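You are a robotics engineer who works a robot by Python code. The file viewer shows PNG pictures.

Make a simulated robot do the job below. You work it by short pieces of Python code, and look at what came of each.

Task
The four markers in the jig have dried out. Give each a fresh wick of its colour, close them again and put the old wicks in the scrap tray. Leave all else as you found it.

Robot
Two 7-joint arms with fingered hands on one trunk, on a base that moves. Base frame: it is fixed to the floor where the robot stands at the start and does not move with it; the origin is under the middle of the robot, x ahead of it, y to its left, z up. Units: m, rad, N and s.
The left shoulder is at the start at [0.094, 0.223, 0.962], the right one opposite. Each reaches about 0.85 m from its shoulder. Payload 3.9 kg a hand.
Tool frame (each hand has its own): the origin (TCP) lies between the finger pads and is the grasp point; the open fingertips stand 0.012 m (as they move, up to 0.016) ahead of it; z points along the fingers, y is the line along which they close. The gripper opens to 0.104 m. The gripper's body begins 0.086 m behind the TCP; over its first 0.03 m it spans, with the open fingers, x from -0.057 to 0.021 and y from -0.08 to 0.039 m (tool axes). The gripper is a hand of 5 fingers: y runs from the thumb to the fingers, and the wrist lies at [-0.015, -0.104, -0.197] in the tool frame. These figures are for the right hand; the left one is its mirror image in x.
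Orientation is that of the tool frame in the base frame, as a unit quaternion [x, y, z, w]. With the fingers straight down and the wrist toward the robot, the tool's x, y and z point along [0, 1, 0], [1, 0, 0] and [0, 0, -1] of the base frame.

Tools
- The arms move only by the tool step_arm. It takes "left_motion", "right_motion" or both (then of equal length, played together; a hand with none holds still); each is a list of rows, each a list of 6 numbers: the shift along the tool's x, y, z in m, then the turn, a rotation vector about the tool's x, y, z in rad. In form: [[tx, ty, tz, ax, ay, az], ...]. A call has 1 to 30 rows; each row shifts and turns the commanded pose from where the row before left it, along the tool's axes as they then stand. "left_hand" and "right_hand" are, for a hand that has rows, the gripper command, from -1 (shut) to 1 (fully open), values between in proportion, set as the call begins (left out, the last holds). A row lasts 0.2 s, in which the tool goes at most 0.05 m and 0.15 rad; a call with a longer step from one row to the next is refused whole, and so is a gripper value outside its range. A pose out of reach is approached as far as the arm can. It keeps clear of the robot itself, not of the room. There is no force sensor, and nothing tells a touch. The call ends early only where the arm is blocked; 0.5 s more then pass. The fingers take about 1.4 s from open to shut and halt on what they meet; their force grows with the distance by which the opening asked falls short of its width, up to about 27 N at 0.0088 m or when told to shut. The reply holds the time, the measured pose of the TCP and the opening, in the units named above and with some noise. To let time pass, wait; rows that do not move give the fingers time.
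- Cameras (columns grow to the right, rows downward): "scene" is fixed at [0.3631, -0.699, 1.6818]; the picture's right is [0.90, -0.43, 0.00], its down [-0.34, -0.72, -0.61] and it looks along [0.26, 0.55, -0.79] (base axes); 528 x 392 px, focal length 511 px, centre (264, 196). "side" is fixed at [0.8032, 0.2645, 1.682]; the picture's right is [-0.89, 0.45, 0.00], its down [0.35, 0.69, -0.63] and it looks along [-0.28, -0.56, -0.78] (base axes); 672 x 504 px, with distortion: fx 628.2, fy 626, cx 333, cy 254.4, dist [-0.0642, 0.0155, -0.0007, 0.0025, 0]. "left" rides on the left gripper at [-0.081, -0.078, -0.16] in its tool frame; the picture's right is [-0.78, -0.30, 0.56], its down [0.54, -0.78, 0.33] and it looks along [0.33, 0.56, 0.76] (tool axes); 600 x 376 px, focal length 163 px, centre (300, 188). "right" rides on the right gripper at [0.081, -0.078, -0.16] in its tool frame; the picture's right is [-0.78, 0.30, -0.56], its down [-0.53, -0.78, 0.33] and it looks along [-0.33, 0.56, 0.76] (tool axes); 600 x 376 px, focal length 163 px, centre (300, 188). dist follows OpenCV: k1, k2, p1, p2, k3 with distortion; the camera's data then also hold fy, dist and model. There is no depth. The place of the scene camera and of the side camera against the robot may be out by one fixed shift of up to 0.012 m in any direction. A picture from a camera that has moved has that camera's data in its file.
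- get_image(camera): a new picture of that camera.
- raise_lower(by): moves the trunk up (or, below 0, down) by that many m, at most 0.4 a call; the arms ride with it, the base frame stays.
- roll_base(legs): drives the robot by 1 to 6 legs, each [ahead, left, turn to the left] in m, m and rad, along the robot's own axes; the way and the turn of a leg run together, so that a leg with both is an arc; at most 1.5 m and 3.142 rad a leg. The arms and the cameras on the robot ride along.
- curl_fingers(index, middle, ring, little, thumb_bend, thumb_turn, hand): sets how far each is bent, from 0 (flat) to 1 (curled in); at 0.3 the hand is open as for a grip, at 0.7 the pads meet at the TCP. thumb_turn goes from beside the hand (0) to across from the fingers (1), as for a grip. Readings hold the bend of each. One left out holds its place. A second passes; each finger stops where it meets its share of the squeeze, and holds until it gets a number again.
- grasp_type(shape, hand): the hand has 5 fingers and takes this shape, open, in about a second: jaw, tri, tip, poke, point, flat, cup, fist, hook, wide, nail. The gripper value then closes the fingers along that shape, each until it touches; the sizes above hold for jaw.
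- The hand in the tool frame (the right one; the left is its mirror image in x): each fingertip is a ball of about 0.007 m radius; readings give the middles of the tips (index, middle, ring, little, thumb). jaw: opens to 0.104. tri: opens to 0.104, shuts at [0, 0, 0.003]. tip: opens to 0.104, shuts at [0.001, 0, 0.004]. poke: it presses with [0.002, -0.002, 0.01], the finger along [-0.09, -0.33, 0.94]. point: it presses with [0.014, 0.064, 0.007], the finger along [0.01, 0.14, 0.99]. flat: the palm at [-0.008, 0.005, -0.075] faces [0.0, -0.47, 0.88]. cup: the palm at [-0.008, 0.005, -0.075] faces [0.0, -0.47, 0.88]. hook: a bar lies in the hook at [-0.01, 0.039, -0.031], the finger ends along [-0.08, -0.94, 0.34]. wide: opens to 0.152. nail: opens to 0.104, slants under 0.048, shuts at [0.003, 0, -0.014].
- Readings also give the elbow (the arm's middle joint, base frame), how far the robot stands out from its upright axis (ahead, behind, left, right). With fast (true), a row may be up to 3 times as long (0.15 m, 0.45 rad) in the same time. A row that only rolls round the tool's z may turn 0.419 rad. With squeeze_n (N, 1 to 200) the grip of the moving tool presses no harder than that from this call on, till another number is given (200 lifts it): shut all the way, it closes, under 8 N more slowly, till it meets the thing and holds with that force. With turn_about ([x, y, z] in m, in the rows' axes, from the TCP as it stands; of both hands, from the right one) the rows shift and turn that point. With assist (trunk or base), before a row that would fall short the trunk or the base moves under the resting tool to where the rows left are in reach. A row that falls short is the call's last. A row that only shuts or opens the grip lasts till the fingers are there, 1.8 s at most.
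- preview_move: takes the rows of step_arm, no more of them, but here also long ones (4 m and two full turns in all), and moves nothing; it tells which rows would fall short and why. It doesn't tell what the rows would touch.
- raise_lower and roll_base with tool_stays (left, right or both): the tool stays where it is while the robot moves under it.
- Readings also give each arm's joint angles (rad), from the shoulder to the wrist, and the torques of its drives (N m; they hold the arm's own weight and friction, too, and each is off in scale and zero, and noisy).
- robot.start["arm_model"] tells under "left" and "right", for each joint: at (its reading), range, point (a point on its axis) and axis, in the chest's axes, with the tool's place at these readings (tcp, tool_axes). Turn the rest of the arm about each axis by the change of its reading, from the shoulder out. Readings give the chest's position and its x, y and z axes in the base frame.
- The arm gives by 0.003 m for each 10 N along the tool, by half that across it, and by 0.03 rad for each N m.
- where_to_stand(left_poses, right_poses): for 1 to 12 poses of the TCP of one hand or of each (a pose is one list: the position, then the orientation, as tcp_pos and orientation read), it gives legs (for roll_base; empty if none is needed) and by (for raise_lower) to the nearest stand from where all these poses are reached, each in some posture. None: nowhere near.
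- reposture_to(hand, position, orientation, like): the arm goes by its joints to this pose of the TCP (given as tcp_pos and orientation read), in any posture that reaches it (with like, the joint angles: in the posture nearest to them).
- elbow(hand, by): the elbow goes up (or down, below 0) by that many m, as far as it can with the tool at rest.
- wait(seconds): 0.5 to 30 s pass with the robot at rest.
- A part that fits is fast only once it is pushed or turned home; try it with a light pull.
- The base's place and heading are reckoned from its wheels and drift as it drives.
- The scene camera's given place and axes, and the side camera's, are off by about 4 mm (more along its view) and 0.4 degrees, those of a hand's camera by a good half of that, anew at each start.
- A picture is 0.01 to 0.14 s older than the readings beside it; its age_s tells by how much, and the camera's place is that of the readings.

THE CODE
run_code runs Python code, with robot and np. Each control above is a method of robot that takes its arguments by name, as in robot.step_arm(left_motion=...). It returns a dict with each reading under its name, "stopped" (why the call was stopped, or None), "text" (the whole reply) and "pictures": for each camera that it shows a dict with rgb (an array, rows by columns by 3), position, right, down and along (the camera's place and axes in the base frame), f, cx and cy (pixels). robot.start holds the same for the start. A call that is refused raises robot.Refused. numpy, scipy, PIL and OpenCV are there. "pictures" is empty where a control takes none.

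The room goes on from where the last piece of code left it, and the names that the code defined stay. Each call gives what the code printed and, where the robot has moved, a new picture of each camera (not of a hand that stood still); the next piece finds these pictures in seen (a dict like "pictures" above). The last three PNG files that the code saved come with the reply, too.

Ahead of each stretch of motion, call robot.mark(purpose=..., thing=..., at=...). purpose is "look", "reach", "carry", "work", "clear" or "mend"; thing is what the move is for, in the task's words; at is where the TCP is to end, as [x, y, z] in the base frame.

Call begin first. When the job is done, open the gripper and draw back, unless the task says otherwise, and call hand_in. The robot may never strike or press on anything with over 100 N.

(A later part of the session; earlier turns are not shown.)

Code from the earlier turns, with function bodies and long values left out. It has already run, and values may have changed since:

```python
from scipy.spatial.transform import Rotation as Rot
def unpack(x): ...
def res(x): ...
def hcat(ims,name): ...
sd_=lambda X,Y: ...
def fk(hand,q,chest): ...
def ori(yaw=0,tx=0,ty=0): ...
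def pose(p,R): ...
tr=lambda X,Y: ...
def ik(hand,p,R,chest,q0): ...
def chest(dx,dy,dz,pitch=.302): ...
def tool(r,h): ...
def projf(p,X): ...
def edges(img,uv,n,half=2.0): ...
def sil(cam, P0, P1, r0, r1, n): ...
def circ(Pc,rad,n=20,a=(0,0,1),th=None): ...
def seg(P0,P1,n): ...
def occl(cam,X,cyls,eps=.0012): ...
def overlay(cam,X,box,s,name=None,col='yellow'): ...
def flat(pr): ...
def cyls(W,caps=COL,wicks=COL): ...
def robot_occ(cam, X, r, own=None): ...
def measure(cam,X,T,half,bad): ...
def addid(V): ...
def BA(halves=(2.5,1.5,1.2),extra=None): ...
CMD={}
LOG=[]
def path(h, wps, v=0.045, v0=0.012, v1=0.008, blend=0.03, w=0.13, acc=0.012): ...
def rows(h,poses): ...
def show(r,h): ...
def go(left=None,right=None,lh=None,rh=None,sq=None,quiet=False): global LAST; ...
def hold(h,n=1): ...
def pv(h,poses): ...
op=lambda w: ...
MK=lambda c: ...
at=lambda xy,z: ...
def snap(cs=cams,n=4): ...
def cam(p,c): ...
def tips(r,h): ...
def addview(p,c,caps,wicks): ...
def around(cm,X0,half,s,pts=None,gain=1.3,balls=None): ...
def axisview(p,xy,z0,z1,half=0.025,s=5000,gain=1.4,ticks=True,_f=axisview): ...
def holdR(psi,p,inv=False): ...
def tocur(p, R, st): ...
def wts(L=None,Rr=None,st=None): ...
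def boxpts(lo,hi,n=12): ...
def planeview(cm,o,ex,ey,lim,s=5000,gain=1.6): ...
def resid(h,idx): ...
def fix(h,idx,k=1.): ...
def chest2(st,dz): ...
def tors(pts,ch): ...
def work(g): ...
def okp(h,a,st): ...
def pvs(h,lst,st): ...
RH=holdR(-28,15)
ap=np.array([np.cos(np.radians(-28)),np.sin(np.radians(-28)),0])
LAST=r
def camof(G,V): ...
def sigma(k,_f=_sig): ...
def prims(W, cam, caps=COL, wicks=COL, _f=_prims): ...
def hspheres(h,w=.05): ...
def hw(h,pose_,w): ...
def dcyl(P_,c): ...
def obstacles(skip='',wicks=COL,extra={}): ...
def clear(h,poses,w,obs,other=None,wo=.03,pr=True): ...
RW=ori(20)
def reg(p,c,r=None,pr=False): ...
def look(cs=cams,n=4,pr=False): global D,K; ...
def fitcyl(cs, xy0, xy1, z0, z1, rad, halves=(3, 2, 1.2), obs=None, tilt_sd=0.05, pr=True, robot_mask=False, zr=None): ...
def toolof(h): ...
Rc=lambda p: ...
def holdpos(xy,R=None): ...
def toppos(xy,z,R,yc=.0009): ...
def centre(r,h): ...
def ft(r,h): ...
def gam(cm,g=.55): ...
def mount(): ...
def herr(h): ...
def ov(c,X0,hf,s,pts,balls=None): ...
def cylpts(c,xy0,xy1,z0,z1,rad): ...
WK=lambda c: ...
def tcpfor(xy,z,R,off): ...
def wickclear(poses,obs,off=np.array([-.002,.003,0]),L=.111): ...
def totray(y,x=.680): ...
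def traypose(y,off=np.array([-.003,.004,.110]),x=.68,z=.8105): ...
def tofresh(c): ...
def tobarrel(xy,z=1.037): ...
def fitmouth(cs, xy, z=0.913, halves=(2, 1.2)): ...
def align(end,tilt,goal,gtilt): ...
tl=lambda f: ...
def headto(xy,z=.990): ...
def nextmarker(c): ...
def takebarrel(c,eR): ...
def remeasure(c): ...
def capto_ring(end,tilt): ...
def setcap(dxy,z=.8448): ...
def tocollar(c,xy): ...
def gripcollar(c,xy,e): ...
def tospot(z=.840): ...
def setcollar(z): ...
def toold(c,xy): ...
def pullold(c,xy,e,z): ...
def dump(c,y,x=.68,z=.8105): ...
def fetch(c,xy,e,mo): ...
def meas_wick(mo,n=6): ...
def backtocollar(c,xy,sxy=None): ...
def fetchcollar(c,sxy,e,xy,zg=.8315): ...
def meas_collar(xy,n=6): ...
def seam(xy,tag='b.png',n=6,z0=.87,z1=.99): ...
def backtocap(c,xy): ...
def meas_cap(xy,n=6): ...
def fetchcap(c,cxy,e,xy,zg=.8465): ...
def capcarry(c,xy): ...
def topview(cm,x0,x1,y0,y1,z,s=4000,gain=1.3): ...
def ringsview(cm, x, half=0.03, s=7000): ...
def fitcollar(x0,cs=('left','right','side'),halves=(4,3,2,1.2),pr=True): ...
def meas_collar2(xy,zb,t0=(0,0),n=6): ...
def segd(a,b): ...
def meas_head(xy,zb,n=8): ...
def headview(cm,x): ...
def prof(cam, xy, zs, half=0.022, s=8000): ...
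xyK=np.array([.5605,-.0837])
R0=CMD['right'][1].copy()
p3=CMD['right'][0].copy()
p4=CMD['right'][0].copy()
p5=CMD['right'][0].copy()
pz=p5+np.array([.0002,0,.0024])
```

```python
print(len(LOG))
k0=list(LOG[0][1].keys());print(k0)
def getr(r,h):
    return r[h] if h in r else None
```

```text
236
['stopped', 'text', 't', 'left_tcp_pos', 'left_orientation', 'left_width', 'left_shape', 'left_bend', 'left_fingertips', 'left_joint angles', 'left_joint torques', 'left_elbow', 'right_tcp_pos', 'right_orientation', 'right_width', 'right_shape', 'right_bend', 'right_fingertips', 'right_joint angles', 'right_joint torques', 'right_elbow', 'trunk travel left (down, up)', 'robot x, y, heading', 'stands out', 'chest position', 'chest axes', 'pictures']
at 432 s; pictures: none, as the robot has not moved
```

```python
for i,(c,r) in enumerate(LOG):
    pr_=np.array(r['right_tcp_pos']);pl_=np.array(r['left_tcp_pos'])
    if abs(c['right'][0][0]-.558)<.02 and c['right'][0][2]<1.02:
        e=(pr_-c['right'][0])*1e3;el=(pl_-c['left'][0])*1e3
        rv=Rot.from_matrix(c['right'][1]@RW.T).as_rotvec()*1e3
        print('%3d t%6.1f R %.4f %.4f %.4f e %4.1f %4.1f %5.1f w%.4f rv %4.0f %4.0f %4.0f| L y%.3f z%.4f ez %4.1f w%.4f'%(i,r['t'],*c['right'][0],*e,r['right_width'],*rv,c['left'][0][1],c['left'][0][2],el[2],r['left_width']))
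```

```text
0.2 w0.0112 rv  -37  -28   -0| L y-0.236 z0.8769 ez -1.2 w0.0210
140 t 263.2 R 0.5503 -0.2331 0.9278 e  0.9  0.1  -0.2 w0.0379 rv  -37  -28   -0| L y-0.236 z0.8769 ez -1.2 w0.0211
144 t 273.5 R 0.5519 -0.2338 0.9660 e  1.4  1.2   0.5 w0.0160 rv    0    0   -0| L y-0.236 z0.8769 ez -1.1 w0.0211
145 t 275.0 R 0.5506 -0.2341 0.9443 e  0.5  0.7  -0.0 w0.0160 rv  -26  -91    0| L y-0.236 z0.8769 ez -1.1 w0.0211
146 t 276.4 R 0.5508 -0.2342 0.9325 e  0.0 -0.6   0.5 w0.0160 rv  -16  -93   -0| L y-0.236 z0.8769 ez -1.1 w0.0211
147 t 277.2 R 0.5508 -0.2342 0.9325 e -0.1 -0.6   0.7 w0.0148 rv  -16  -93   -0| L y-0.236 z0.8769 ez -1.1 w0.0211
148 t 278.9 R 0.5496 -0.2347 0.9213 e  0.4  3.1   8.4 w0.0139 rv  -16  -93   -0| L y-0.236 z0.8769 ez -1.5 w0.0211
149 t 280.5 R 0.5508 -0.2342 0.9342 e  0.6  0.7  -0.3 w0.0132 rv  -16  -93   -0| L y-0.236 z0.8769 ez  0.6 w0.0199
150 t 282.4 R 0.5508 -0.2342 0.9342 e  0.1  0.8   0.5 w0.0446 rv  -16  -93   -0| L y-0.236 z0.8769 ez  0.4 w0.0202
154 t 292.8 R 0.5511 -0.2337 1.0130 e -0.3  0.1   1.1 w0.0214 rv    0    0   -0| L y-0.236 z0.8769 ez -1.6 w0.0195
155 t 294.7 R 0.5505 -0.2337 0.9615 e -0.2  0.5   1.1 w0.0212 rv    0    0   -0| L y-0.236 z0.8769 ez -1.6 w0.0203
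156 t 295.5 R 0.5505 -0.2337 0.9615 e -0.1  0.4   1.2 w0.0198 rv    0    0   -0| L y-0.236 z0.8769 ez -1.6 w0.0203
157 t 296.9 R 0.5497 -0.2342 0.9535 e -1.0  0.3   7.5 w0.0199 rv    0    0   -0| L y-0.236 z0.8769 ez -1.4 w0.0200
158 t 298.0 R 0.5505 -0.2337 0.9620 e  0.0  1.0  -0.9 w0.0201 rv    0    0   -0| L y-0.236 z0.8769 ez  0.6 w0.0198
159 t 299.8 R 0.5505 -0.2337 0.9620 e -1.3  0.1   1.4 w0.0439 rv    0    0   -0| L y-0.236 z0.8769 ez  0.3 w0.0380
160 t 302.1 R 0.5520 -0.3103 0.9920 e -3.3  0.2   1.2 w0.0439 rv    0    0   -0| L y-0.299 z0.8769 ez  0.8 w0.0377
161 t 303.1 R 0.5507 -0.3093 0.9600 e -1.6 -0.2   0.1 w0.0439 rv    0    0    0| L y-0.311 z0.8769 ez -1.2 w0.0372
162 t 304.5 R 0.5507 -0.3093 0.9600 e -1.2  0.1   0.4 w0.0439 rv    0    0    0| L y-0.311 z0.8769 ez -1.0 w0.0208
163 t 305.8 R 0.5500 -0.3092 0.9600 e -0.4  1.0   0.2 w0.0215 rv    0    0   -0| L y-0.311 z0.8769 ez -1.0 w0.0200
164 t 307.2 R 0.5500 -0.3092 0.9740 e -0.6  0.9   0.9 w0.0218 rv    0    0   -0| L y-0.311 z0.8769 ez -1.5 w0.0210
168 t 317.6 R 0.5496 -0.3088 0.9850 e -1.5  0.2   2.1 w0.0404 rv    0    0   -0| L y-0.311 z0.8769 ez -1.3 w0.0208
169 t 319.7 R 0.5489 -0.3089 0.9295 e -1.9 -0.4   0.8 w0.0404 rv    0    0    0| L y-0.311 z0.8769 ez -1.2 w0.0213
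170 t 321.1 R 0.5489 -0.3089 0.9295 e -1.2  0.7   1.3 w0.0142 rv    0    0    0| L y-0.311 z0.8769 ez -1.8 w0.0204
171 t 321.8 R 0.5489 -0.3089 0.9295 e -0.9  0.6   1.6 w0.0119 rv    0    0    0| L y-0.311 z0.8769 ez -2.0 w0.0197
172 t 323.2 R 0.5489 -0.3089 0.9520 e  0.5  1.0   1.8 w0.0114 rv    0    0   -0| L y-0.311 z0.8769 ez -0.6 w0.0192
176 t 335.6 R 0.5472 -0.3092 0.9500 e -1.2  1.6   0.7 w0.0352 rv    0    0   -0| L y-0.311 z0.8769 ez -1.7 w0.0202
177 t 336.7 R 0.5474 -0.3098 0.9256 e -0.5 -0.2   0.9 w0.0352 rv    0    0    0| L y-0.311 z0.8769 ez -1.7 w0.0202
178 t 338.1 R 0.5474 -0.3098 0.9256 e -0.2 -0.0   1.0 w0.0132 rv    0    0    0| L y-0.311 z0.8769 ez -1.7 w0.0202
188 t 357.7 R 0.5482 -0.3082 1.0192 e -0.5  0.7   0.5 w0.0104 rv    9  -23    0| L y-0.311 z0.8769 ez -1.7 w0.0204
189 t 360.2 R 0.5482 -0.3082 0.9280 e -0.3 -0.4   1.8 w0.0105 rv    9  -23    0| L y-0.311 z0.8769 ez -1.7 w0.0199
190 t 362.0 R 0.5482 -0.3082 0.9280 e -0.5 -0.4   1.5 w0.0364 rv    9  -23    0| L y-0.311 z0.8769 ez -1.7 w0.0202
194 t 372.9 R 0.5487 -0.3092 0.9660 e -0.7  0.9   1.6 w0.0144 rv    0    0   -0| L y-0.311 z0.8769 ez -1.8 w0.0193
195 t 374.7 R 0.5453 -0.3070 0.9421 e  0.9 -1.0  -0.6 w0.0148 rv  -68  -88    0| L y-0.311 z0.8769 ez -0.7 w0.0203
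196 t 376.1 R 0.5454 -0.3073 0.9305 e  0.1  0.3   2.0 w0.0153 rv  -66  -74    0| L y-0.311 z0.8769 ez -0.7 w0.0203
197 t 376.6 R 0.5454 -0.3073 0.9305 e  0.0  0.2   1.9 w0.0146 rv  -66  -74    0| L y-0.311 z0.8769 ez -0.7 w0.0203
198 t 378.1 R 0.5444 -0.3085 0.9197 e  2.5  2.2   9.3 w0.0146 rv  -66  -74    0| L y-0.311 z0.8769 ez -1.0 w0.0202
199 t 379.5 R 0.5454 -0.3073 0.9335 e -0.3  0.6   0.2 w0.0137 rv  -66  -74    0| L y-0.311 z0.8769 ez  0.7 w0.0202
200 t 381.2 R 0.5454 -0.3073 0.9335 e  0.7  0.2   0.8 w0.0438 rv  -66  -74    0| L y-0.311 z0.8769 ez -1.6 w0.0202
204 t 391.5 R 0.5481 -0.3087 1.0130 e  1.2 -0.1   1.8 w0.0193 rv    0    0   -0| L y-0.311 z0.8769 ez -2.5 w0.0212
205 t 393.5 R 0.5462 -0.3075 0.9604 e  0.3  0.1   2.3 w0.0218 rv  -12  -33    0| L y-0.311 z0.8769 ez -2.4 w0.0199
206 t 394.2 R 0.5462 -0.3075 0.9604 e  0.3 -0.1   2.3 w0.0201 rv  -12  -33    0| L y-0.311 z0.8769 ez -2.3 w0.0200
207 t 395.8 R 0.5454 -0.3082 0.9514 e -0.2  1.7   8.5 w0.0201 rv  -12  -33    0| L y-0.311 z0.8769 ez -2.5 w0.0183
208 t 397.1 R 0.5462 -0.3075 0.9610 e  0.5 -0.2  -2.0 w0.0196 rv  -12  -33    0| L y-0.311 z0.8769 ez -2.2 w0.0202
209 t 398.9 R 0.5462 -0.3075 0.9610 e -1.0 -1.0   1.1 w0.0453 rv  -12  -33    0| L y-0.311 z0.8769 ez -1.4 w0.0384
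210 t 402.6 R 0.5600 -0.0848 0.9920 e  0.5  0.7   1.4 w0.0454 rv    0    0 -279| L y-0.071 z0.8769 ez -0.5 w0.0389
211 t 403.6 R 0.5581 -0.0842 0.9600 e  1.5 -0.8   0.7 w0.0454 rv    0    0 -279| L y-0.086 z0.8769 ez -0.1 w0.0389
212 t 405.0 R 0.5581 -0.0842 0.9600 e  1.4 -0.7   1.1 w0.0454 rv    0    0 -279| L y-0.086 z0.8769 ez  0.1 w0.0209
213 t 405.7 R 0.5571 -0.0835 0.9600 e  0.9 -0.0   1.5 w0.0274 rv    0    0 -279| L y-0.086 z0.8769 ez  0.1 w0.0209
214 t 406.7 R 0.5571 -0.0835 0.9626 e  1.3 -0.9   0.9 w0.0231 rv    0    0 -279| L y-0.086 z0.8769 ez  0.0 w0.0221
215 t 408.2 R 0.5571 -0.0835 0.9980 e  1.1 -0.2   0.3 w0.0222 rv    0    0 -279| L y-0.086 z0.8769 ez -0.1 w0.0220
216 t 410.1 R 0.5543 -0.0840 0.9725 e  1.5  0.3   0.7 w0.0221 rv    3  -56 -279| L y-0.086 z0.8769 ez  0.0 w0.0220
217 t 410.8 R 0.5542 -0.0836 0.9722 e  1.7 -0.5   0.6 w0.0216 rv   14  -61 -279| L y-0.086 z0.8769 ez -0.1 w0.0220
218 t 412.2 R 0.5542 -0.0836 0.9617 e  0.4  0.2   1.6 w0.0228 rv   14  -61 -279| L y-0.086 z0.8769 ez -0.1 w0.0224
219 t 412.7 R 0.5542 -0.0836 0.9617 e  0.5  0.3   1.9 w0.0209 rv   14  -61 -279| L y-0.086 z0.8769 ez -0.2 w0.0224
220 t 414.2 R 0.5534 -0.0845 0.9492 e  1.7  0.9   8.9 w0.0197 rv   14  -61 -279| L y-0.086 z0.8769 ez  0.0 w0.0218
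221 t 415.8 R 0.5542 -0.0836 0.9612 e  0.7  0.4   0.3 w0.0194 rv   14  -61 -279| L y-0.086 z0.8769 ez  0.1 w0.0225
222 t 417.5 R 0.5545 -0.0843 0.9990 e  2.2 -0.2   0.5 w0.0178 rv   14  -61 -279| L y-0.086 z0.8769 ez  0.1 w0.0212
223 t 419.1 R 0.5549 -0.0836 0.9728 e  0.4 -0.0   1.3 w0.0189 rv   35  -48 -280| L y-0.086 z0.8769 ez  0.1 w0.0211
224 t 419.8 R 0.5565 -0.0842 0.9726 e  0.9 -0.3   1.7 w0.0189 rv   21  -42 -280| L y-0.086 z0.8769 ez  0.1 w0.0218
225 t 421.1 R 0.5565 -0.0845 0.9614 e  2.0  1.1   7.2 w0.0189 rv   21  -42 -280| L y-0.086 z0.8769 ez  0.1 w0.0218
226 t 422.5 R 0.5565 -0.0845 0.9705 e  1.5 -1.0   0.3 w0.0189 rv   21  -42 -280| L y-0.086 z0.8769 ez  0.1 w0.0219
227 t 423.6 R 0.5568 -0.0833 0.9680 e  1.6 -1.1   2.3 w0.0190 rv   21  -42 -280| L y-0.086 z0.8769 ez  0.1 w0.0219
228 t 425.1 R 0.5559 -0.0835 0.9672 e  1.0 -0.7   1.9 w0.0190 rv   21  -42 -280| L y-0.086 z0.8769 ez  0.2 w0.0214
229 t 426.3 R 0.5559 -0.0842 0.9654 e  0.9 -0.5   1.9 w0.0180 rv   21  -42 -280| L y-0.086 z0.8769 ez  0.1 w0.0204
230 t 427.3 R 0.5559 -0.0842 0.9592 e  0.9 -0.3   0.9 w0.0183 rv   21  -42 -280| L y-0.086 z0.8769 ez  0.2 w0.0216
231 t 428.5 R 0.5553 -0.0846 0.9520 e  2.3  1.4   7.2 w0.0198 rv   21  -42 -280| L y-0.086 z0.8769 ez  0.1 w0.0208
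232 t 429.4 R 0.5551 -0.0847 0.9493 e  2.2  1.4   9.4 w0.0187 rv   21  -42 -280| L y-0.086 z0.8769 ez  0.3 w0.0211
233 t 429.7 R 0.5550 -0.0848 0.9477 e  1.9  0.5   9.0 w0.0191 rv   21  -42 -280| L y-0.086 z0.8769 ez  0.4 w0.0212
234 t 431.0 R 0.5556 -0.0843 0.9568 e  1.6 -0.4   1.7 w0.0181 rv   21  -42 -280| L y-0.086 z0.8769 ez  0.4 w0.0212
235 t 431.7 R 0.5558 -0.0843 0.9592 e  1.1  0.1   1.9 w0.0186 rv   21  -42 -280| L y-0.086 z0.8769 ez  0.4 w0.0212
at 432 s; pictures: none, as the robot has not moved
```

```python
for i,(c,r) in enumerate(LOG[:139]):
    pr_=np.array(r['right_tcp_pos']);pl_=np.array(r['left_tcp_pos'])
    if abs(c['right'][0][0]-.558)<.02 and c['right'][0][2]<1.03:
        e=(pr_-c['right'][0])*1e3;el=(pl_-c['left'][0])*1e3
        rv=Rot.from_matrix(c['right'][1]@RW.T).as_rotvec()*1e3
        print('%d t%.0f %.4f %.4f %.4f e %.1f %.1f %.1f w%.4f rv %.0f %.0f %.0f|L z%.4f %.1f w%.3f'%(i,r['t'],*c['right'][0],*e,r['right_width'],*rv,c['left'][0][2],el[2],r['left_width']))
```

```text
2 t25 0.5578 -0.0815 0.9957 e 0.0 -0.6 -0.2 w0.0495 rv -5 -1 2|L z0.8756 -0.8 w0.045
3 t26 0.5593 -0.0838 0.9595 e -0.1 1.4 0.5 w0.0495 rv -5 -2 3|L z0.8769 0.3 w0.045
4 t28 0.5593 -0.0838 0.9595 e -0.2 1.1 0.6 w0.0495 rv -5 -2 3|L z0.8769 1.2 w0.019
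5 t28 0.5593 -0.0838 0.9595 e -0.2 1.3 0.5 w0.0495 rv -5 -2 3|L z0.8769 -0.4 w0.022
6 t29 0.5577 -0.0818 0.9595 e 0.3 0.8 0.9 w0.0495 rv -5 -2 3|L z0.8769 -0.3 w0.019
7 t31 0.5577 -0.0818 0.9595 e 0.3 0.8 0.9 w0.0227 rv -5 -2 3|L z0.8769 -0.4 w0.020
8 t33 0.5577 -0.0818 0.9715 e -0.1 0.7 -0.6 w0.0236 rv -5 -2 3|L z0.8769 -0.4 w0.019
9 t34 0.5577 -0.0818 1.0115 e -0.7 1.1 -1.0 w0.0234 rv -5 -2 3|L z0.8769 -0.4 w0.020
13 t42 0.5563 -0.0844 0.9447 e -1.1 -0.5 1.0 w0.0334 rv -7 -3 3|L z0.8769 -0.5 w0.019
14 t43 0.5567 -0.0823 0.9225 e -0.6 0.8 0.8 w0.0334 rv -0 0 -0|L z0.8769 -0.5 w0.020
15 t44 0.5567 -0.0823 0.9225 e -0.3 1.0 1.2 w0.0147 rv -0 0 -0|L z0.8769 -0.5 w0.020
16 t46 0.5567 -0.0823 0.9475 e -0.2 1.1 0.5 w0.0114 rv 0 0 0|L z0.8769 -0.6 w0.019
24 t63 0.5549 -0.0837 1.0269 e 0.2 0.3 0.6 w0.0122 rv 13 -45 0|L z0.8769 0.6 w0.020
25 t65 0.5543 -0.0830 1.0029 e 0.0 0.4 0.1 w0.0122 rv 13 -45 0|L z0.8769 0.7 w0.018
26 t67 0.5549 -0.0830 0.9195 e 1.3 1.7 6.1 w0.0125 rv 13 -45 0|L z0.8769 0.3 w0.020
27 t69 0.5549 -0.0830 0.9195 e 0.1 0.4 -0.1 w0.0358 rv 13 -45 0|L z0.8769 0.3 w0.020
28 t70 0.5555 -0.0833 0.9750 e 0.3 1.0 0.6 w0.0358 rv -0 -0 -0|L z0.8769 0.2 w0.020
32 t78 0.5563 -0.0833 0.9900 e -0.1 0.4 1.1 w0.0207 rv 0 0 -0|L z0.8769 0.5 w0.019
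33 t79 0.5578 -0.0819 0.9745 e -0.2 0.2 0.2 w0.0206 rv 0 0 -0|L z0.8769 0.4 w0.020
34 t80 0.5578 -0.0819 0.9610 e -0.2 1.6 1.3 w0.0209 rv 0 0 -0|L z0.8769 0.3 w0.021
35 t82 0.5578 -0.0819 0.9540 e -1.1 1.4 4.4 w0.0213 rv 0 0 -0|L z0.8769 0.3 w0.020
36 t83 0.5578 -0.0819 0.9620 e 1.2 -0.3 -0.6 w0.0210 rv 0 0 -0|L z0.8769 0.2 w0.020
37 t84 0.5578 -0.0819 0.9740 e -1.2 1.4 -0.3 w0.0213 rv 0 0 -0|L z0.8769 0.3 w0.020
38 t86 0.5578 -0.0819 0.9490 e 0.5 -0.1 3.1 w0.0212 rv 0 0 -0|L z0.8769 0.3 w0.020
39 t87 0.5578 -0.0819 0.9532 e -0.5 0.4 -0.8 w0.0203 rv 0 0 -0|L z0.8769 0.3 w0.018
40 t89 0.5578 -0.0819 0.9425 e -0.2 1.1 8.7 w0.0182 rv 0 0 -0|L z0.8769 0.3 w0.019
41 t90 0.5578 -0.0819 0.9512 e -1.1 -1.4 0.1 w0.0197 rv 0 0 -0|L z0.8769 0.4 w0.018
42 t91 0.5578 -0.0819 0.9512 e -1.1 -1.3 0.1 w0.0426 rv 0 0 -0|L z0.8769 0.5 w0.018
43 t92 0.5574 -0.0833 0.9610 e -0.3 0.1 0.7 w0.0426 rv 0 0 -0|L z0.8769 0.4 w0.019
44 t94 0.5574 -0.0833 0.9610 e -0.4 0.3 0.5 w0.0212 rv 0 0 -0|L z0.8769 0.3 w0.018
45 t95 0.5574 -0.0833 0.9960 e -1.4 0.7 0.5 w0.0218 rv 0 0 0|L z0.8769 0.3 w0.018
46 t97 0.5573 -0.0844 0.9605 e -1.0 2.4 0.0 w0.0218 rv 26 -3 0|L z0.8769 0.3 w0.021
47 t98 0.5573 -0.0844 0.9510 e -0.0 0.9 6.6 w0.0208 rv 26 -3 0|L z0.8769 0.4 w0.020
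48 t100 0.5573 -0.0844 0.9580 e -0.3 0.3 -1.2 w0.0411 rv 26 -3 0|L z0.8769 0.3 w0.021
49 t101 0.5573 -0.0844 0.9580 e -0.4 0.4 -1.2 w0.0416 rv 26 -3 0|L z0.8769 0.4 w0.037
50 t104 0.5574 -0.1601 0.9920 e -0.9 0.5 0.0 w0.0449 rv 0 0 -0|L z0.8769 0.6 w0.037
51 t106 0.5576 -0.1593 0.9600 e 0.1 -1.4 -1.0 w0.0449 rv 0 0 0|L z0.8769 0.9 w0.037
52 t107 0.5576 -0.1593 0.9600 e 1.7 -0.4 -1.2 w0.0449 rv 0 0 0|L z0.8769 -0.3 w0.021
53 t108 0.5576 -0.1593 0.9600 e 1.6 0.0 -1.3 w0.0449 rv 0 0 0|L z0.8769 -0.0 w0.022
54 t109 0.5538 -0.1565 0.9605 e -0.8 -0.9 -0.3 w0.0449 rv 0 0 -0|L z0.8769 -0.2 w0.022
55 t110 0.5538 -0.1565 0.9605 e -0.9 -1.0 -0.4 w0.0230 rv 0 0 -0|L z0.8769 -0.0 w0.021
56 t112 0.5536 -0.1563 0.9725 e -1.2 0.5 -0.2 w0.0231 rv 0 0 0|L z0.8769 -0.2 w0.022
57 t113 0.5533 -0.1558 1.0245 e 0.2 -0.8 -0.1 w0.0231 rv 0 0 -0|L z0.8769 -0.1 w0.022
61 t122 0.5545 -0.1574 0.9850 e -1.2 0.2 1.0 w0.0414 rv 0 0 -0|L z0.8769 -0.1 w0.022
62 t123 0.5543 -0.1578 0.9295 e -0.7 -0.3 -0.6 w0.0414 rv 0 0 0|L z0.8769 -0.1 w0.022
63 t124 0.5543 -0.1578 0.9295 e 1.3 -1.2 1.2 w0.0203 rv 0 0 0|L z0.8769 -0.2 w0.022
64 t125 0.5542 -0.1576 0.9435 e 1.3 0.4 -3.9 w0.0120 rv 0 0 -0|L z0.8769 4.3 w0.022
65 t127 0.5542 -0.1576 0.9535 e -0.7 -0.1 -1.1 w0.0120 rv 0 0 0|L z0.8769 -0.1 w0.020
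69 t136 0.5522 -0.1582 0.9480 e -1.1 -0.2 -1.1 w0.0336 rv 0 0 -0|L z0.8769 -0.0 w0.021
70 t137 0.5521 -0.1586 0.9265 e 0.2 -0.9 -1.2 w0.0336 rv 0 0 0|L z0.8769 -0.0 w0.021
71 t139 0.5521 -0.1586 0.9265 e 0.5 -0.5 -0.1 w0.0130 rv 0 0 0|L z0.8769 -0.0 w0.021
79 t157 0.5521 -0.1608 1.0300 e -0.1 -1.1 -0.1 w0.0149 rv 40 -7 0|L z0.8769 0.3 w0.020
80 t158 0.5516 -0.1611 1.0060 e -1.1 0.7 -0.8 w0.0149 rv 40 -7 0|L z0.8769 0.2 w0.021
81 t161 0.5528 -0.1605 0.9285 e 0.7 0.8 0.0 w0.0155 rv 40 -7 0|L z0.8769 0.2 w0.020
82 t163 0.5528 -0.1605 0.9285 e 0.9 0.8 -0.5 w0.0369 rv 40 -7 0|L z0.8769 0.6 w0.021
86 t171 0.5536 -0.1602 0.9660 e 1.8 0.0 -0.4 w0.0171 rv 0 0 -0|L z0.8769 0.2 w0.021
87 t172 0.5545 -0.1591 0.9445 e 0.2 -0.5 0.0 w0.0172 rv 0 0 -0|L z0.8769 0.2 w0.021
88 t174 0.5532 -0.1596 0.9315 e 0.3 -0.6 0.0 w0.0189 rv 12 -22 0|L z0.8769 -0.0 w0.021
89 t175 0.5532 -0.1596 0.9315 e 0.4 -0.6 0.0 w0.0177 rv 12 -22 0|L z0.8769 -0.0 w0.021
90 t176 0.5532 -0.1596 0.9235 e 0.6 1.0 7.1 w0.0160 rv 12 -22 0|L z0.8769 -0.0 w0.022
91 t177 0.5520 -0.1602 0.9200 e 2.5 0.9 8.7 w0.0162 rv 12 -22 0|L z0.8769 0.2 w0.020
92 t178 0.5532 -0.1596 0.9315 e -0.1 -0.1 -0.7 w0.0162 rv 12 -22 0|L z0.8769 -0.6 w0.021
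93 t179 0.5532 -0.1596 0.9342 e 1.5 -1.0 -0.9 w0.0154 rv 12 -22 0|L z0.8769 0.2 w0.021
94 t181 0.5532 -0.1596 0.9342 e 0.3 0.3 -0.5 w0.0452 rv 12 -22 0|L z0.8769 -0.6 w0.021
98 t189 0.5540 -0.1595 1.0130 e -0.7 -0.8 1.3 w0.0209 rv 0 0 -0|L z0.8769 -0.6 w0.021
99 t191 0.5542 -0.1598 0.9615 e -1.1 -0.3 1.4 w0.0200 rv 0 0 -0|L z0.8769 -0.9 w0.021
100 t192 0.5542 -0.1598 0.9615 e -1.1 -0.3 1.4 w0.0194 rv 0 0 -0|L z0.8769 -0.8 w0.021
101 t193 0.5534 -0.1602 0.9535 e 0.6 0.5 5.3 w0.0195 rv 0 0 -0|L z0.8769 -0.2 w0.021
102 t194 0.5542 -0.1598 0.9618 e 0.3 -0.5 0.7 w0.0181 rv 0 0 -0|L z0.8769 0.6 w0.021
103 t196 0.5542 -0.1598 0.9618 e 0.1 -1.1 1.3 w0.0439 rv 0 0 -0|L z0.8769 0.3 w0.039
104 t199 0.5548 -0.2351 0.9920 e 1.0 -0.8 0.4 w0.0439 rv 0 0 -0|L z0.8769 -1.3 w0.039
105 t200 0.5539 -0.2346 0.9600 e 0.8 -2.4 -0.6 w0.0439 rv 0 0 0|L z0.8769 -0.1 w0.039
106 t201 0.5539 -0.2346 0.9600 e 0.7 -1.2 -0.4 w0.0439 rv 0 0 0|L z0.8769 0.4 w0.021
107 t202 0.5525 -0.2331 0.9600 e 1.3 -0.6 -0.3 w0.0439 rv 0 0 -0|L z0.8769 0.2 w0.021
108 t203 0.5516 -0.2329 0.9600 e 1.2 -1.5 0.2 w0.0201 rv 0 0 -0|L z0.8769 -0.1 w0.021
109 t205 0.5516 -0.2329 0.9740 e 0.3 -0.9 1.2 w0.0206 rv 0 0 -0|L z0.8769 -0.2 w0.021
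113 t216 0.5526 -0.2338 0.9850 e 0.9 1.1 -0.1 w0.0399 rv 0 0 -0|L z0.8769 -1.1 w0.022
114 t217 0.5503 -0.2342 0.9295 e 1.1 1.2 -0.5 w0.0399 rv 0 0 0|L z0.8769 -1.0 w0.022
115 t218 0.5503 -0.2342 0.9295 e 0.9 0.8 -0.2 w0.0195 rv 0 0 0|L z0.8769 -1.2 w0.022
116 t219 0.5503 -0.2342 0.9295 e 1.1 0.8 0.0 w0.0194 rv 0 0 0|L z0.8769 -1.0 w0.019
117 t221 0.5503 -0.2342 0.9455 e 0.9 0.4 -3.8 w0.0151 rv 0 0 -0|L z0.8769 4.1 w0.020
118 t222 0.5503 -0.2342 0.9525 e 0.5 -0.1 -1.7 w0.0137 rv 0 0 -0|L z0.8769 0.2 w0.019
122 t232 0.5503 -0.2344 0.9480 e -0.4 0.8 -0.2 w0.0348 rv 0 0 -0|L z0.8769 -0.5 w0.021
123 t233 0.5508 -0.2348 0.9260 e 1.3 0.6 -0.2 w0.0348 rv 0 0 0|L z0.8769 -0.3 w0.021
124 t235 0.5508 -0.2348 0.9260 e 1.5 0.3 -0.0 w0.0128 rv 0 0 0|L z0.8769 -0.4 w0.019
132 t252 0.5493 -0.2345 1.0291 e -0.8 -0.4 0.8 w0.0122 rv 2 -23 0|L z0.8769 -1.1 w0.021
133 t254 0.5492 -0.2336 1.0061 e -0.1 0.3 15.3 w0.0149 rv 2 -23 0|L z0.8769 -1.2 w0.020
134 t255 0.5492 -0.2336 1.0255 e 0.3 -0.5 -1.8 w0.0121 rv 2 -23 0|L z0.8769 -0.8 w0.021
135 t256 0.5496 -0.2327 1.0269 e -1.6 -1.3 0.4 w0.0111 rv -41 -8 0|L z0.8769 -1.1 w0.020
136 t257 0.5509 -0.2325 1.0254 e -0.1 0.2 0.6 w0.0111 rv -41 -8 0|L z0.8769 -1.1 w0.020
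137 t259 0.5513 -0.2328 1.0189 e -0.1 -1.4 -0.0 w0.0121 rv -41 -8 0|L z0.8769 -1.1 w0.020
138 t261 0.5503 -0.2331 0.9350 e 0.9 0.1 -1.0 w0.0123 rv -37 -28 -0|L z0.8769 -1.2 w0.021
at 432 s; pictures: none, as the robot has not moved
```

```python
PL,RL=toolof('left');print(PL,CMD['left'][0])
for nm,p in zip(['index','middle','ring','little','thumb'],LAST['left_fingertips']):
    q=PL+RL@np.array(p);print(nm,np.round(p,4),np.round(q,4),'r',np.round(np.linalg.norm(q[:2]-xyK)*1e3,1))
print(LAST['left_bend'],LAST['left_shape'])
PR,RR=toolof('right')
for nm,p in zip(['index','middle','ring','little','thumb'],LAST['right_fingertips']):
    q=PR+RR@np.array(p);print(nm,np.round(p,4),np.round(q,4),'r',np.round(np.linalg.norm(q[:2]-xyK)*1e3,1))
for i in (3,4,5,6,7,8,9,52,53,212):
    print(i,LOG[i][1]['left_bend'],LOG[i][1]['left_width'],np.round(LOG[i][0]['left'][0],4))
print(LAST['text'])
hcat([axisview(gam(K[k]),xyK,.80,1.0,half=.05,s=3500,gain=1.4) for k in('left','right','side')],'b.png')
```

```text
[ 0.5596 -0.0847  0.8775] [ 0.5581 -0.0862  0.8769]
index [-0.0092  0.0177  0.0034] [ 0.5729 -0.0717  0.8855] r 17.2
middle [0.0091 0.0176 0.0039] [ 0.5692 -0.0699  0.8677] r 16.3
ring [ 0.0247 -0.0041 -0.0665] [ 0.4954 -0.0551  0.8706] r 71.1
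little [ 0.0357 -0.0052 -0.0703] [ 0.4891 -0.053   0.861 ] r 77.7
thumb [-0.0001 -0.0175  0.002 ] [ 0.5531 -0.1011  0.8771] r 18.9
[0.62, 0.62, 1.0, 1.0, 0.61, 1.0] tri
index [0.0083 0.0151 0.0028] [ 0.5716 -0.0741  0.9583] r 14.7
middle [-0.0087  0.0157  0.003 ] [ 0.5734 -0.0911  0.9579] r 14.8
ring [-0.0245 -0.0037 -0.0656] [ 0.5522 -0.1095  1.0253] r 27.1
little [-0.0366 -0.0046 -0.0699] [ 0.552  -0.1217  1.0293] r 38.9
thumb [ 0.0004 -0.0155  0.0029] [ 0.5417 -0.0841  0.9568] r 18.8
3 [0.53, 0.53, 0.95, 0.96, 0.52, 1.0] 0.0449 [ 0.5585 -0.0812  0.8769]
4 [0.64, 0.64, 1.0, 1.0, 0.6, 1.0] 0.0188 [ 0.5585 -0.0812  0.8769]
5 [0.63, 0.64, 1.0, 1.0, 0.6, 1.0] 0.0225 [ 0.5576 -0.0829  0.8769]
6 [0.63, 0.64, 1.0, 1.0, 0.61, 1.0] 0.0194 [ 0.5576 -0.0829  0.8769]
7 [0.63, 0.64, 1.0, 1.0, 0.6, 1.0] 0.0198 [ 0.5576 -0.0829  0.8769]
8 [0.63, 0.64, 1.0, 1.0, 0.61, 1.0] 0.019 [ 0.5576 -0.0829  0.8769]
9 [0.63, 0.64, 1.0, 1.0, 0.6, 1.0] 0.0196 [ 0.5576 -0.0829  0.8769]
52 [0.62, 0.63, 0.99, 1.0, 0.62, 1.0] 0.0207 [ 0.5544 -0.1576  0.8769]
53 [0.62, 0.62, 1.0, 1.0, 0.62, 1.0] 0.0216 [ 0.5537 -0.1597  0.8769]
212 [0.63, 0.62, 0.99, 1.0, 0.62, 1.0] 0.0209 [ 0.5581 -0.0862  0.8769]
t: 431.7
left_tcp_pos: [0.5591, -0.0863, 0.8773]
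left_orientation: [0.193, 0.768, -0.147, 0.592]
left_width: 0.0212
left_shape: tri
left_bend: [0.62, 0.62, 1.0, 1.0, 0.61, 1.0]
left_fingertips: [[-0.0092, 0.0177, 0.0034], [0.0091, 0.0176, 0.0039], [0.0247, -0.0041, -0.0665], [0.0357, -0.0052, -0.0703], [-0.0001, -0.0175, 0.002]]
left_joint angles: [0.445, 0.529, -1.073, 2.063, -0.644, -1.077, 2.663]
left_joint torques: [5.3, 1.58, 4.27, 4.05, -0.97, 0.38, 0.04]
left_elbow: [0.1297, 0.1309, 0.8752]
right_tcp_pos: [0.5569, -0.0842, 0.9611]
right_orientation: [0.682, 0.731, 0.02, 0.009]
right_width: 0.0186
right_shape: tri
right_bend: [0.65, 0.63, 1.0, 1.0, 0.63, 1.0]
right_fingertips: [[0.0083, 0.0151, 0.0028], [-0.0087, 0.0157, 0.003], [-0.0245, -0.0037, -0.0656], [-0.0366, -0.0046, -0.0699], [0.0004, -0.0155, 0.0029]]
right_joint angles: [1.761, 0.164, -1.679, 1.765, -2.129, 1.648, -1.279]
right_joint torques: [16.54, 0.75, 5.94, 0.18, -1.04, 0.24, -0.05]
right_elbow: [0.527, -0.4011, 1.1852]
right joints allow a turn about the tool's z of: [4.887, -1.396]
trunk travel left (down, up): [-0.262, 0.13]
robot x, y, heading: [0.1136, -0.2724, 0.332]
stands out: [0.534, 0.388, 0.447, 0.31]
chest position: [0.1013, -0.2737, 1.1467]
chest axes: [[0.9449, 0.3212, -0.063], [-0.3219, 0.9468, -0.0007], [0.0594, 0.0209, 0.998]]
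at 432 s; pictures: b.png
```

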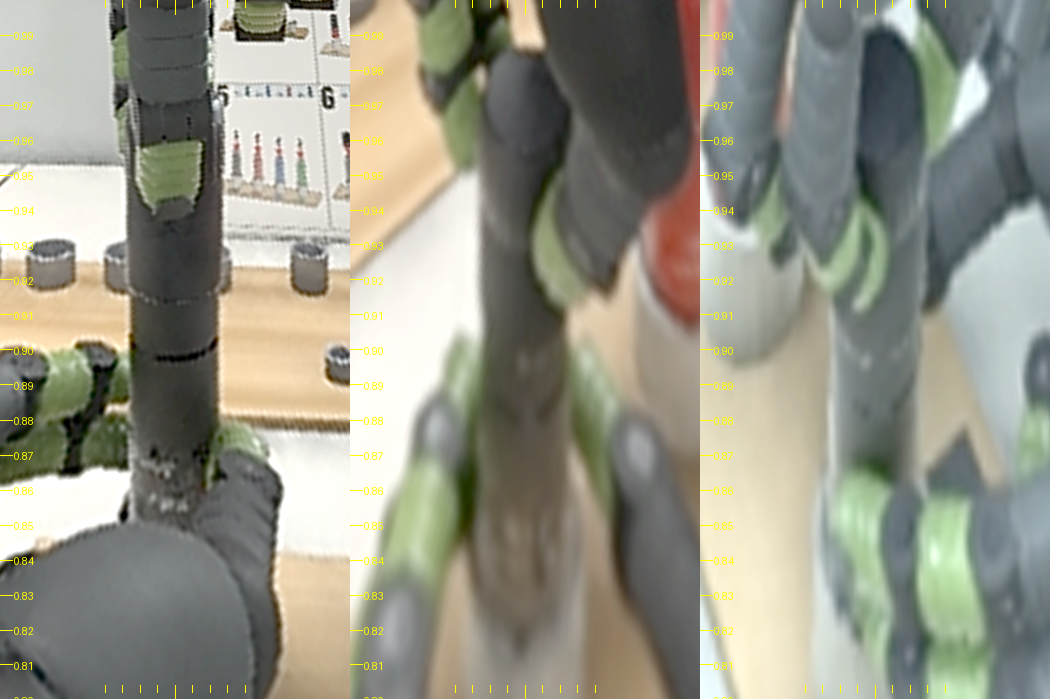

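```python
LB0=CMD['left'][0].copy()
RB=RH@Rot.from_rotvec([0,0,-.14]).as_matrix()
pb=at(LB0,.9066)
pl=path('left',[(pb,RB)],v=.014,v0=.006,v1=.006)
print(len(pl));pv('left',pl)
robot.mark(purpose='mend',thing='black marker collar: pinch its band so that the cap can come off',at=pb.tolist())
go(left=hold('left'),lh=op(.034))
r=go(left=pl)
e=seam(xyK,z0=.87,z1=.96);herr('left')
PL,RL=toolof('left')
for nm,p in zip(['index','middle','ring','little','thumb'],LAST['left_fingertips']):
    q=PL+RL@np.array(p);print(nm,np.round(p,4),np.round(q,4),'r',np.round(np.linalg.norm(q[:2]-xyK)*1e3,1))
```

```text
3
every row is in reach
left fingertips at the last pose, as now bent (base frame): [[0.572, -0.073, 0.912], [0.567, -0.072, 0.894], [0.493, -0.06, 0.9], [0.486, -0.058, 0.891], [0.553, -0.103, 0.908]]
left t 433.2 tcp [ 0.5588 -0.0863  0.877 ] err mm [ 0.7 -0.1  0.1] rot mrad [ 0. -4. -4.] w 0.0341 stopped None
left t 434.4 tcp [ 0.5597 -0.0866  0.9048] err mm [ 1.6 -0.4 -1.8] rot mrad [-4.  0. -1.] w 0.0341 stopped None
 cam-based right err mm [1.5 0.6 1.2] rot [ 4.6  0.9 -2.3]
 cam-based left err mm [ 1.8  2.1 -0.5] rot [-1.9 -0.8 -1.8]
index [-0.0085  0.0251  0.0044] [ 0.5771 -0.0637  0.9096] r 26.0
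middle [0.0083 0.0253 0.0045] [ 0.5724 -0.0637  0.8935] r 23.3
ring [ 0.0245 -0.0069 -0.0549] [ 0.503  -0.0653  0.8977] r 60.3
little [ 0.0359 -0.0087 -0.062 ] [ 0.4929 -0.0638  0.8888] r 70.5
thumb [-0.0001 -0.0253  0.0029] [ 0.5515 -0.1079  0.9089] r 25.9
at 434 s; pictures: scene, left, side, b.png
```

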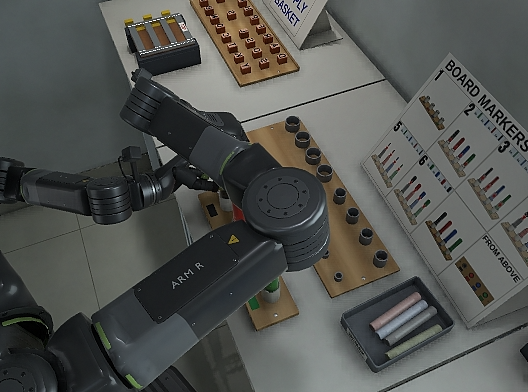

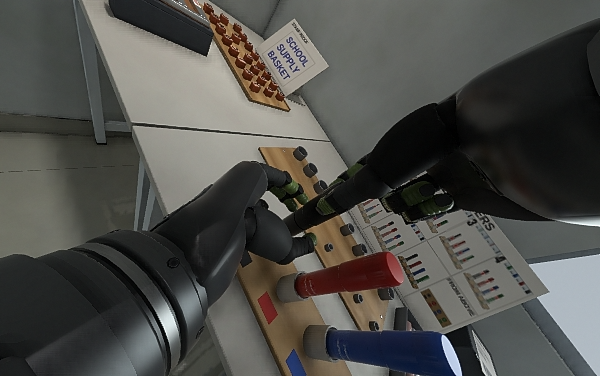

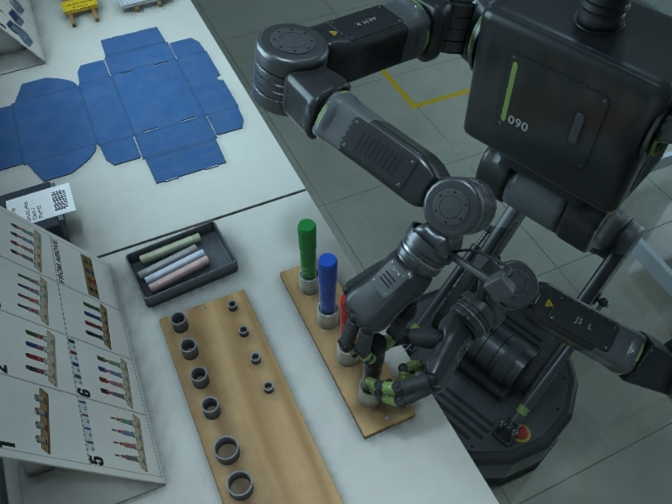

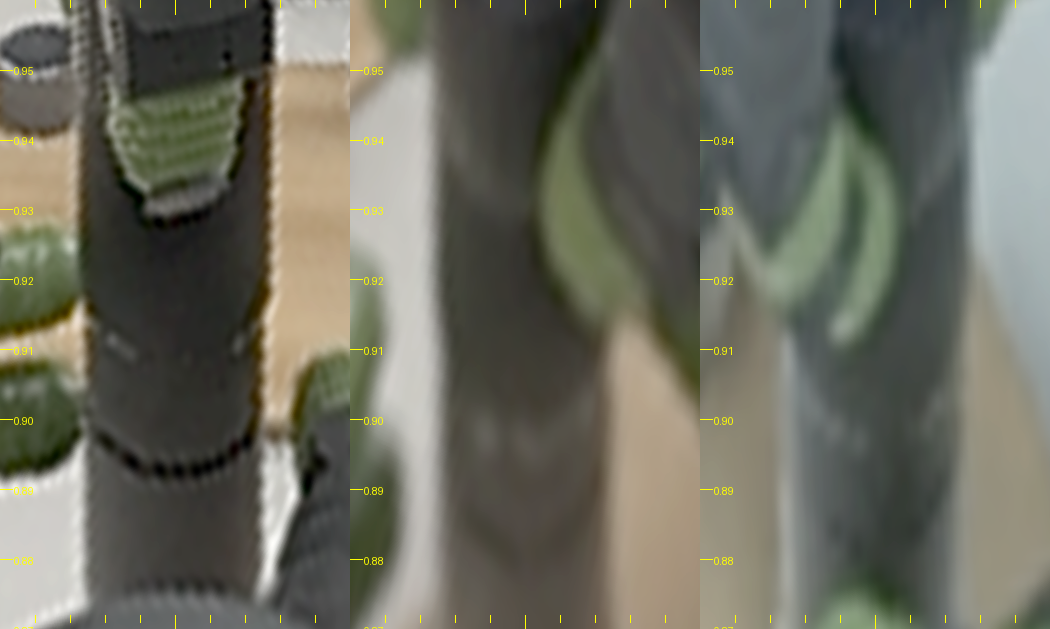

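```python
print(ap)
pb2=pb+np.array([-.0013,.0002,.0006])
r=go(left=[(pb2,RB)],lh=op(.017));ft(r,'left')
r=go(left=hold('left',2));ft(r,'left')
e=seam(xyK,z0=.87,z1=.96);herr('left')
PL,RL=toolof('left')
for nm,p in zip(['index','middle','ring','little','thumb'],LAST['left_fingertips']):
    q=PL+RL@np.array(p);print(nm,np.round(p,4),np.round(q,4),'r',np.round(np.linalg.norm(q[:2]-xyK)*1e3,1))
```

```text
[ 0.8829 -0.4695  0.    ]
left t 435.3 tcp [ 0.5588 -0.0855  0.9062] err mm [ 2.   0.5 -1. ] rot mrad [-1. -0.  1.] w 0.0202 stopped None
left tips mm [[-8.6, 15.9, 4.2], [8.5, 19.7, 3.4], [-0.4, -19.2, 3.1]] w 0.0202 circle  tq [5.79, 0.11, 4.76, 3.55, -1.09, 0.61, 0.07]
left t 436.2 tcp [ 0.559  -0.0854  0.9063] err mm [ 2.2  0.6 -0.9] rot mrad [ 0. -2. -0.] w 0.019 stopped None
left tips mm [[-8.6, 15.2, 3.4], [8.5, 18.0, 4.0], [-0.4, -19.2, 3.1]] w 0.019 circle  tq [5.93, 0.81, 4.15, 3.62, -0.83, 0.65, -0.06]
 cam-based right err mm [1.4 0.6 1.1] rot [ 4.5  1.7 -2. ]
 cam-based left err mm [ 2.3  2.6 -1.2] rot [-0.8 -0.3  0.2]
index [-0.0086  0.0152  0.0034] [ 0.5711 -0.0714  0.9113] r 16.3
middle [0.0085 0.018  0.004 ] [ 0.5679 -0.0692  0.8944] r 16.2
ring [ 0.025  -0.0068 -0.0642] [ 0.4941 -0.0605  0.8996] r 70.3
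little [ 0.0362 -0.0061 -0.0696] [ 0.4866 -0.0574  0.8902] r 78.5
thumb [-0.0004 -0.0192  0.0031] [ 0.5536 -0.1019  0.9082] r 19.5
at 436 s; pictures: scene, left, side, b.png
```

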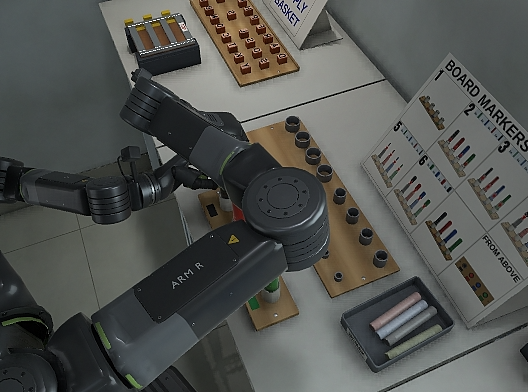

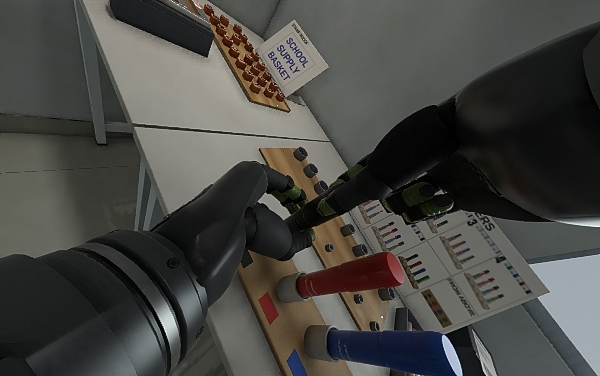

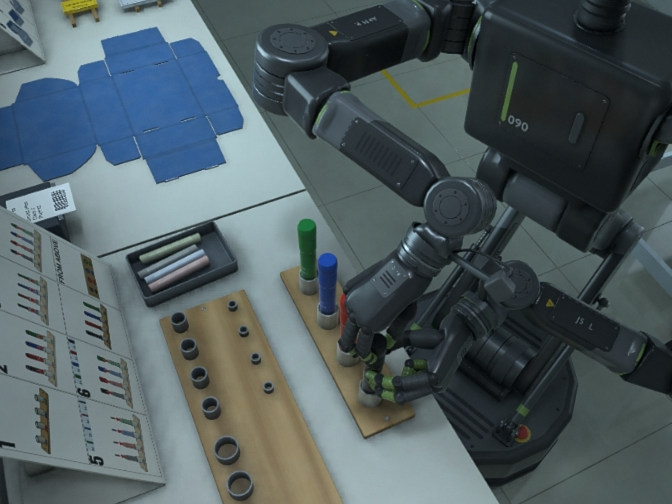

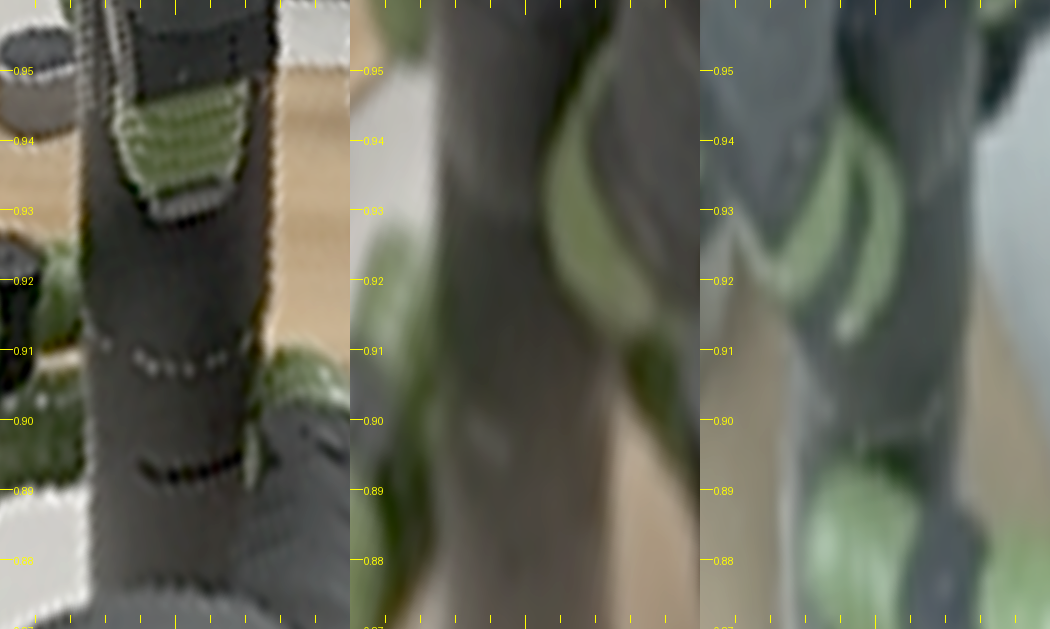

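```python
p0=CMD['right'][0].copy()
robot.mark(purpose='mend',thing='cap of the black marker: pull it off the collar',at=(p0+[0,0,.012]).tolist())
r=go(right=[(p0+[0,0,d],R0) for d in(.002,.005,.008,.0105,.012)]);ft(r,'right')
e=seam(xyK,z0=.87,z1=.98);herr('left')
```

```text
right t 437.8 tcp [ 0.557  -0.0847  0.9725] err mm [ 1.2 -0.4  1.3] rot mrad [ 4. -1.  0.] w 0.0185 stopped None
right tips mm [[8.3, 14.1, 3.2], [-8.2, 15.8, 4.0], [0.3, -16.8, 3.2]] w 0.0185 circle (array([-1.5,  0.1]), 17.0) tq [16.47, 0.68, 6.02, 0.16, -1.16, 0.12, 0.05]
 cam-based right err mm [1.6 0.5 1. ] rot [ 3.7  0.5 -0.8]
 cam-based left err mm [ 2.1  2.4 -1.2] rot [-0.7 -0.3  0.1]
at 438 s; pictures: scene, right, side, b.png
```

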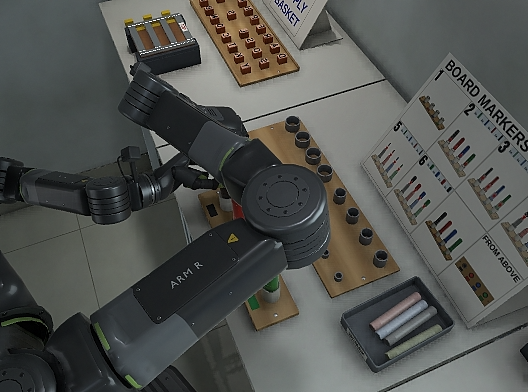

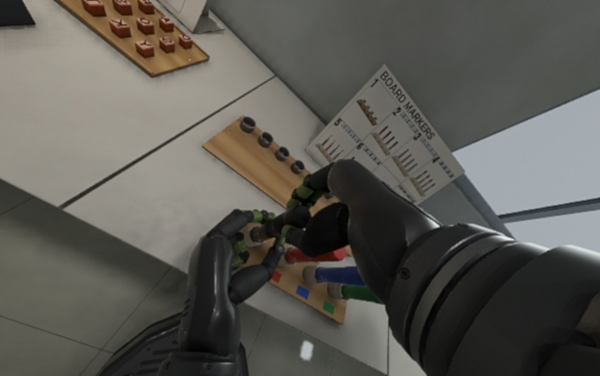

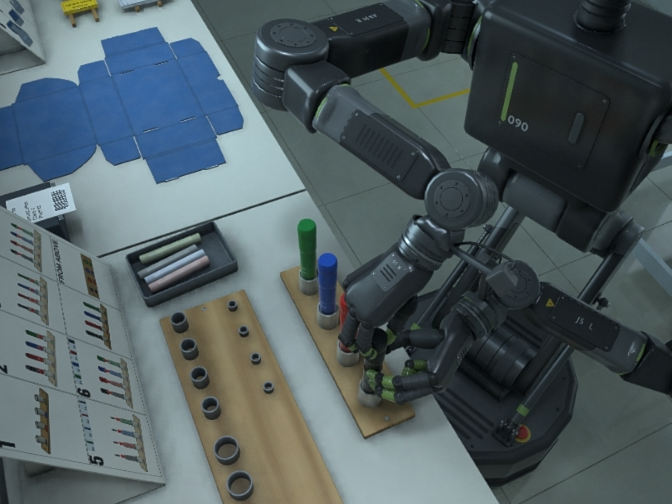

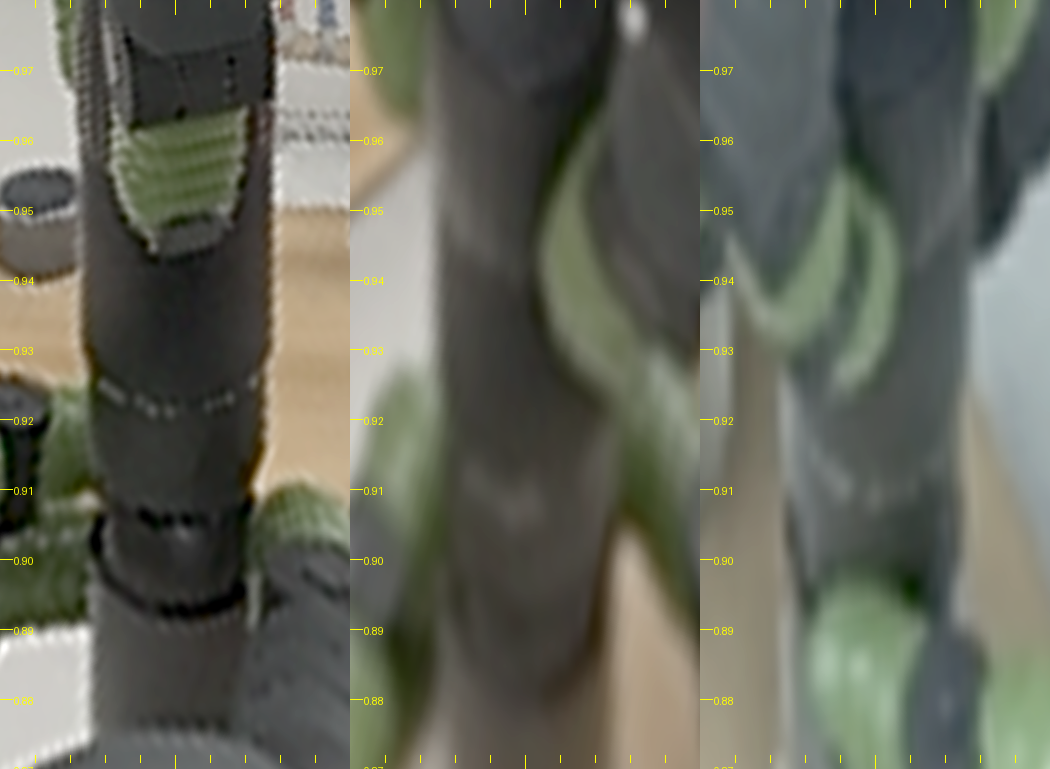

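```python
ft(LAST,'left');print(LAST['left_bend'])
PL,RL=toolof('left')
for nm,p in zip(['index','middle','ring','little','thumb'],LAST['left_fingertips']):
    q=PL+RL@np.array(p);print(nm,np.round(p,4),np.round(q,4),'r',np.round(np.linalg.norm(q[:2]-xyK)*1e3,1))
import re
print([ (i,re.findall(r'squeeze[^\n]*',r['text'])) for i,(c,r) in enumerate(LOG) if 'squeeze' in r['text']])
look(['left','right','side','scene'],n=12)
from PIL import Image
def crop(c,X,half=60,s=7,g=1.8):
    u=projf(K[c],np.array([X]))[0];im=np.clip(gam(K[c])['rgb'].astype(float)*g,0,255).astype(np.uint8)
    return Image.fromarray(im).crop((int(u[0]-half),int(u[1]-half),int(u[0]+half),int(u[1]+half))).resize((2*half*s,2*half*s),Image.BICUBIC)
hcat([crop('left',at(xyK,.915),40,7),crop('right',at(xyK,.915),40,7),crop('side',at(xyK,.915),40,7)],'a.png')
```

```text
left tips mm [[-8.9, 12.7, 4.3], [8.4, 17.7, 5.0], [-0.4, -19.2, 3.1]] w 0.019 circle  tq [5.89, 0.46, 3.71, 3.84, -0.93, 0.49, -0.12]
[0.65, 0.61, 1.0, 1.0, 0.61, 1.0]
index [-0.0089  0.0127  0.0043] [ 0.5707 -0.0742  0.9116] r 13.9
middle [0.0084 0.0177 0.005 ] [ 0.5684 -0.0701  0.8942] r 15.7
ring [ 0.025  -0.0047 -0.0638] [ 0.4952 -0.0589  0.8991] r 69.9
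little [ 0.0363 -0.006  -0.0692] [ 0.4867 -0.0577  0.8899] r 78.2
thumb [-0.0004 -0.0192  0.0031] [ 0.5534 -0.1021  0.9081] r 19.7
[]
at 438 s; pictures: a.png
```

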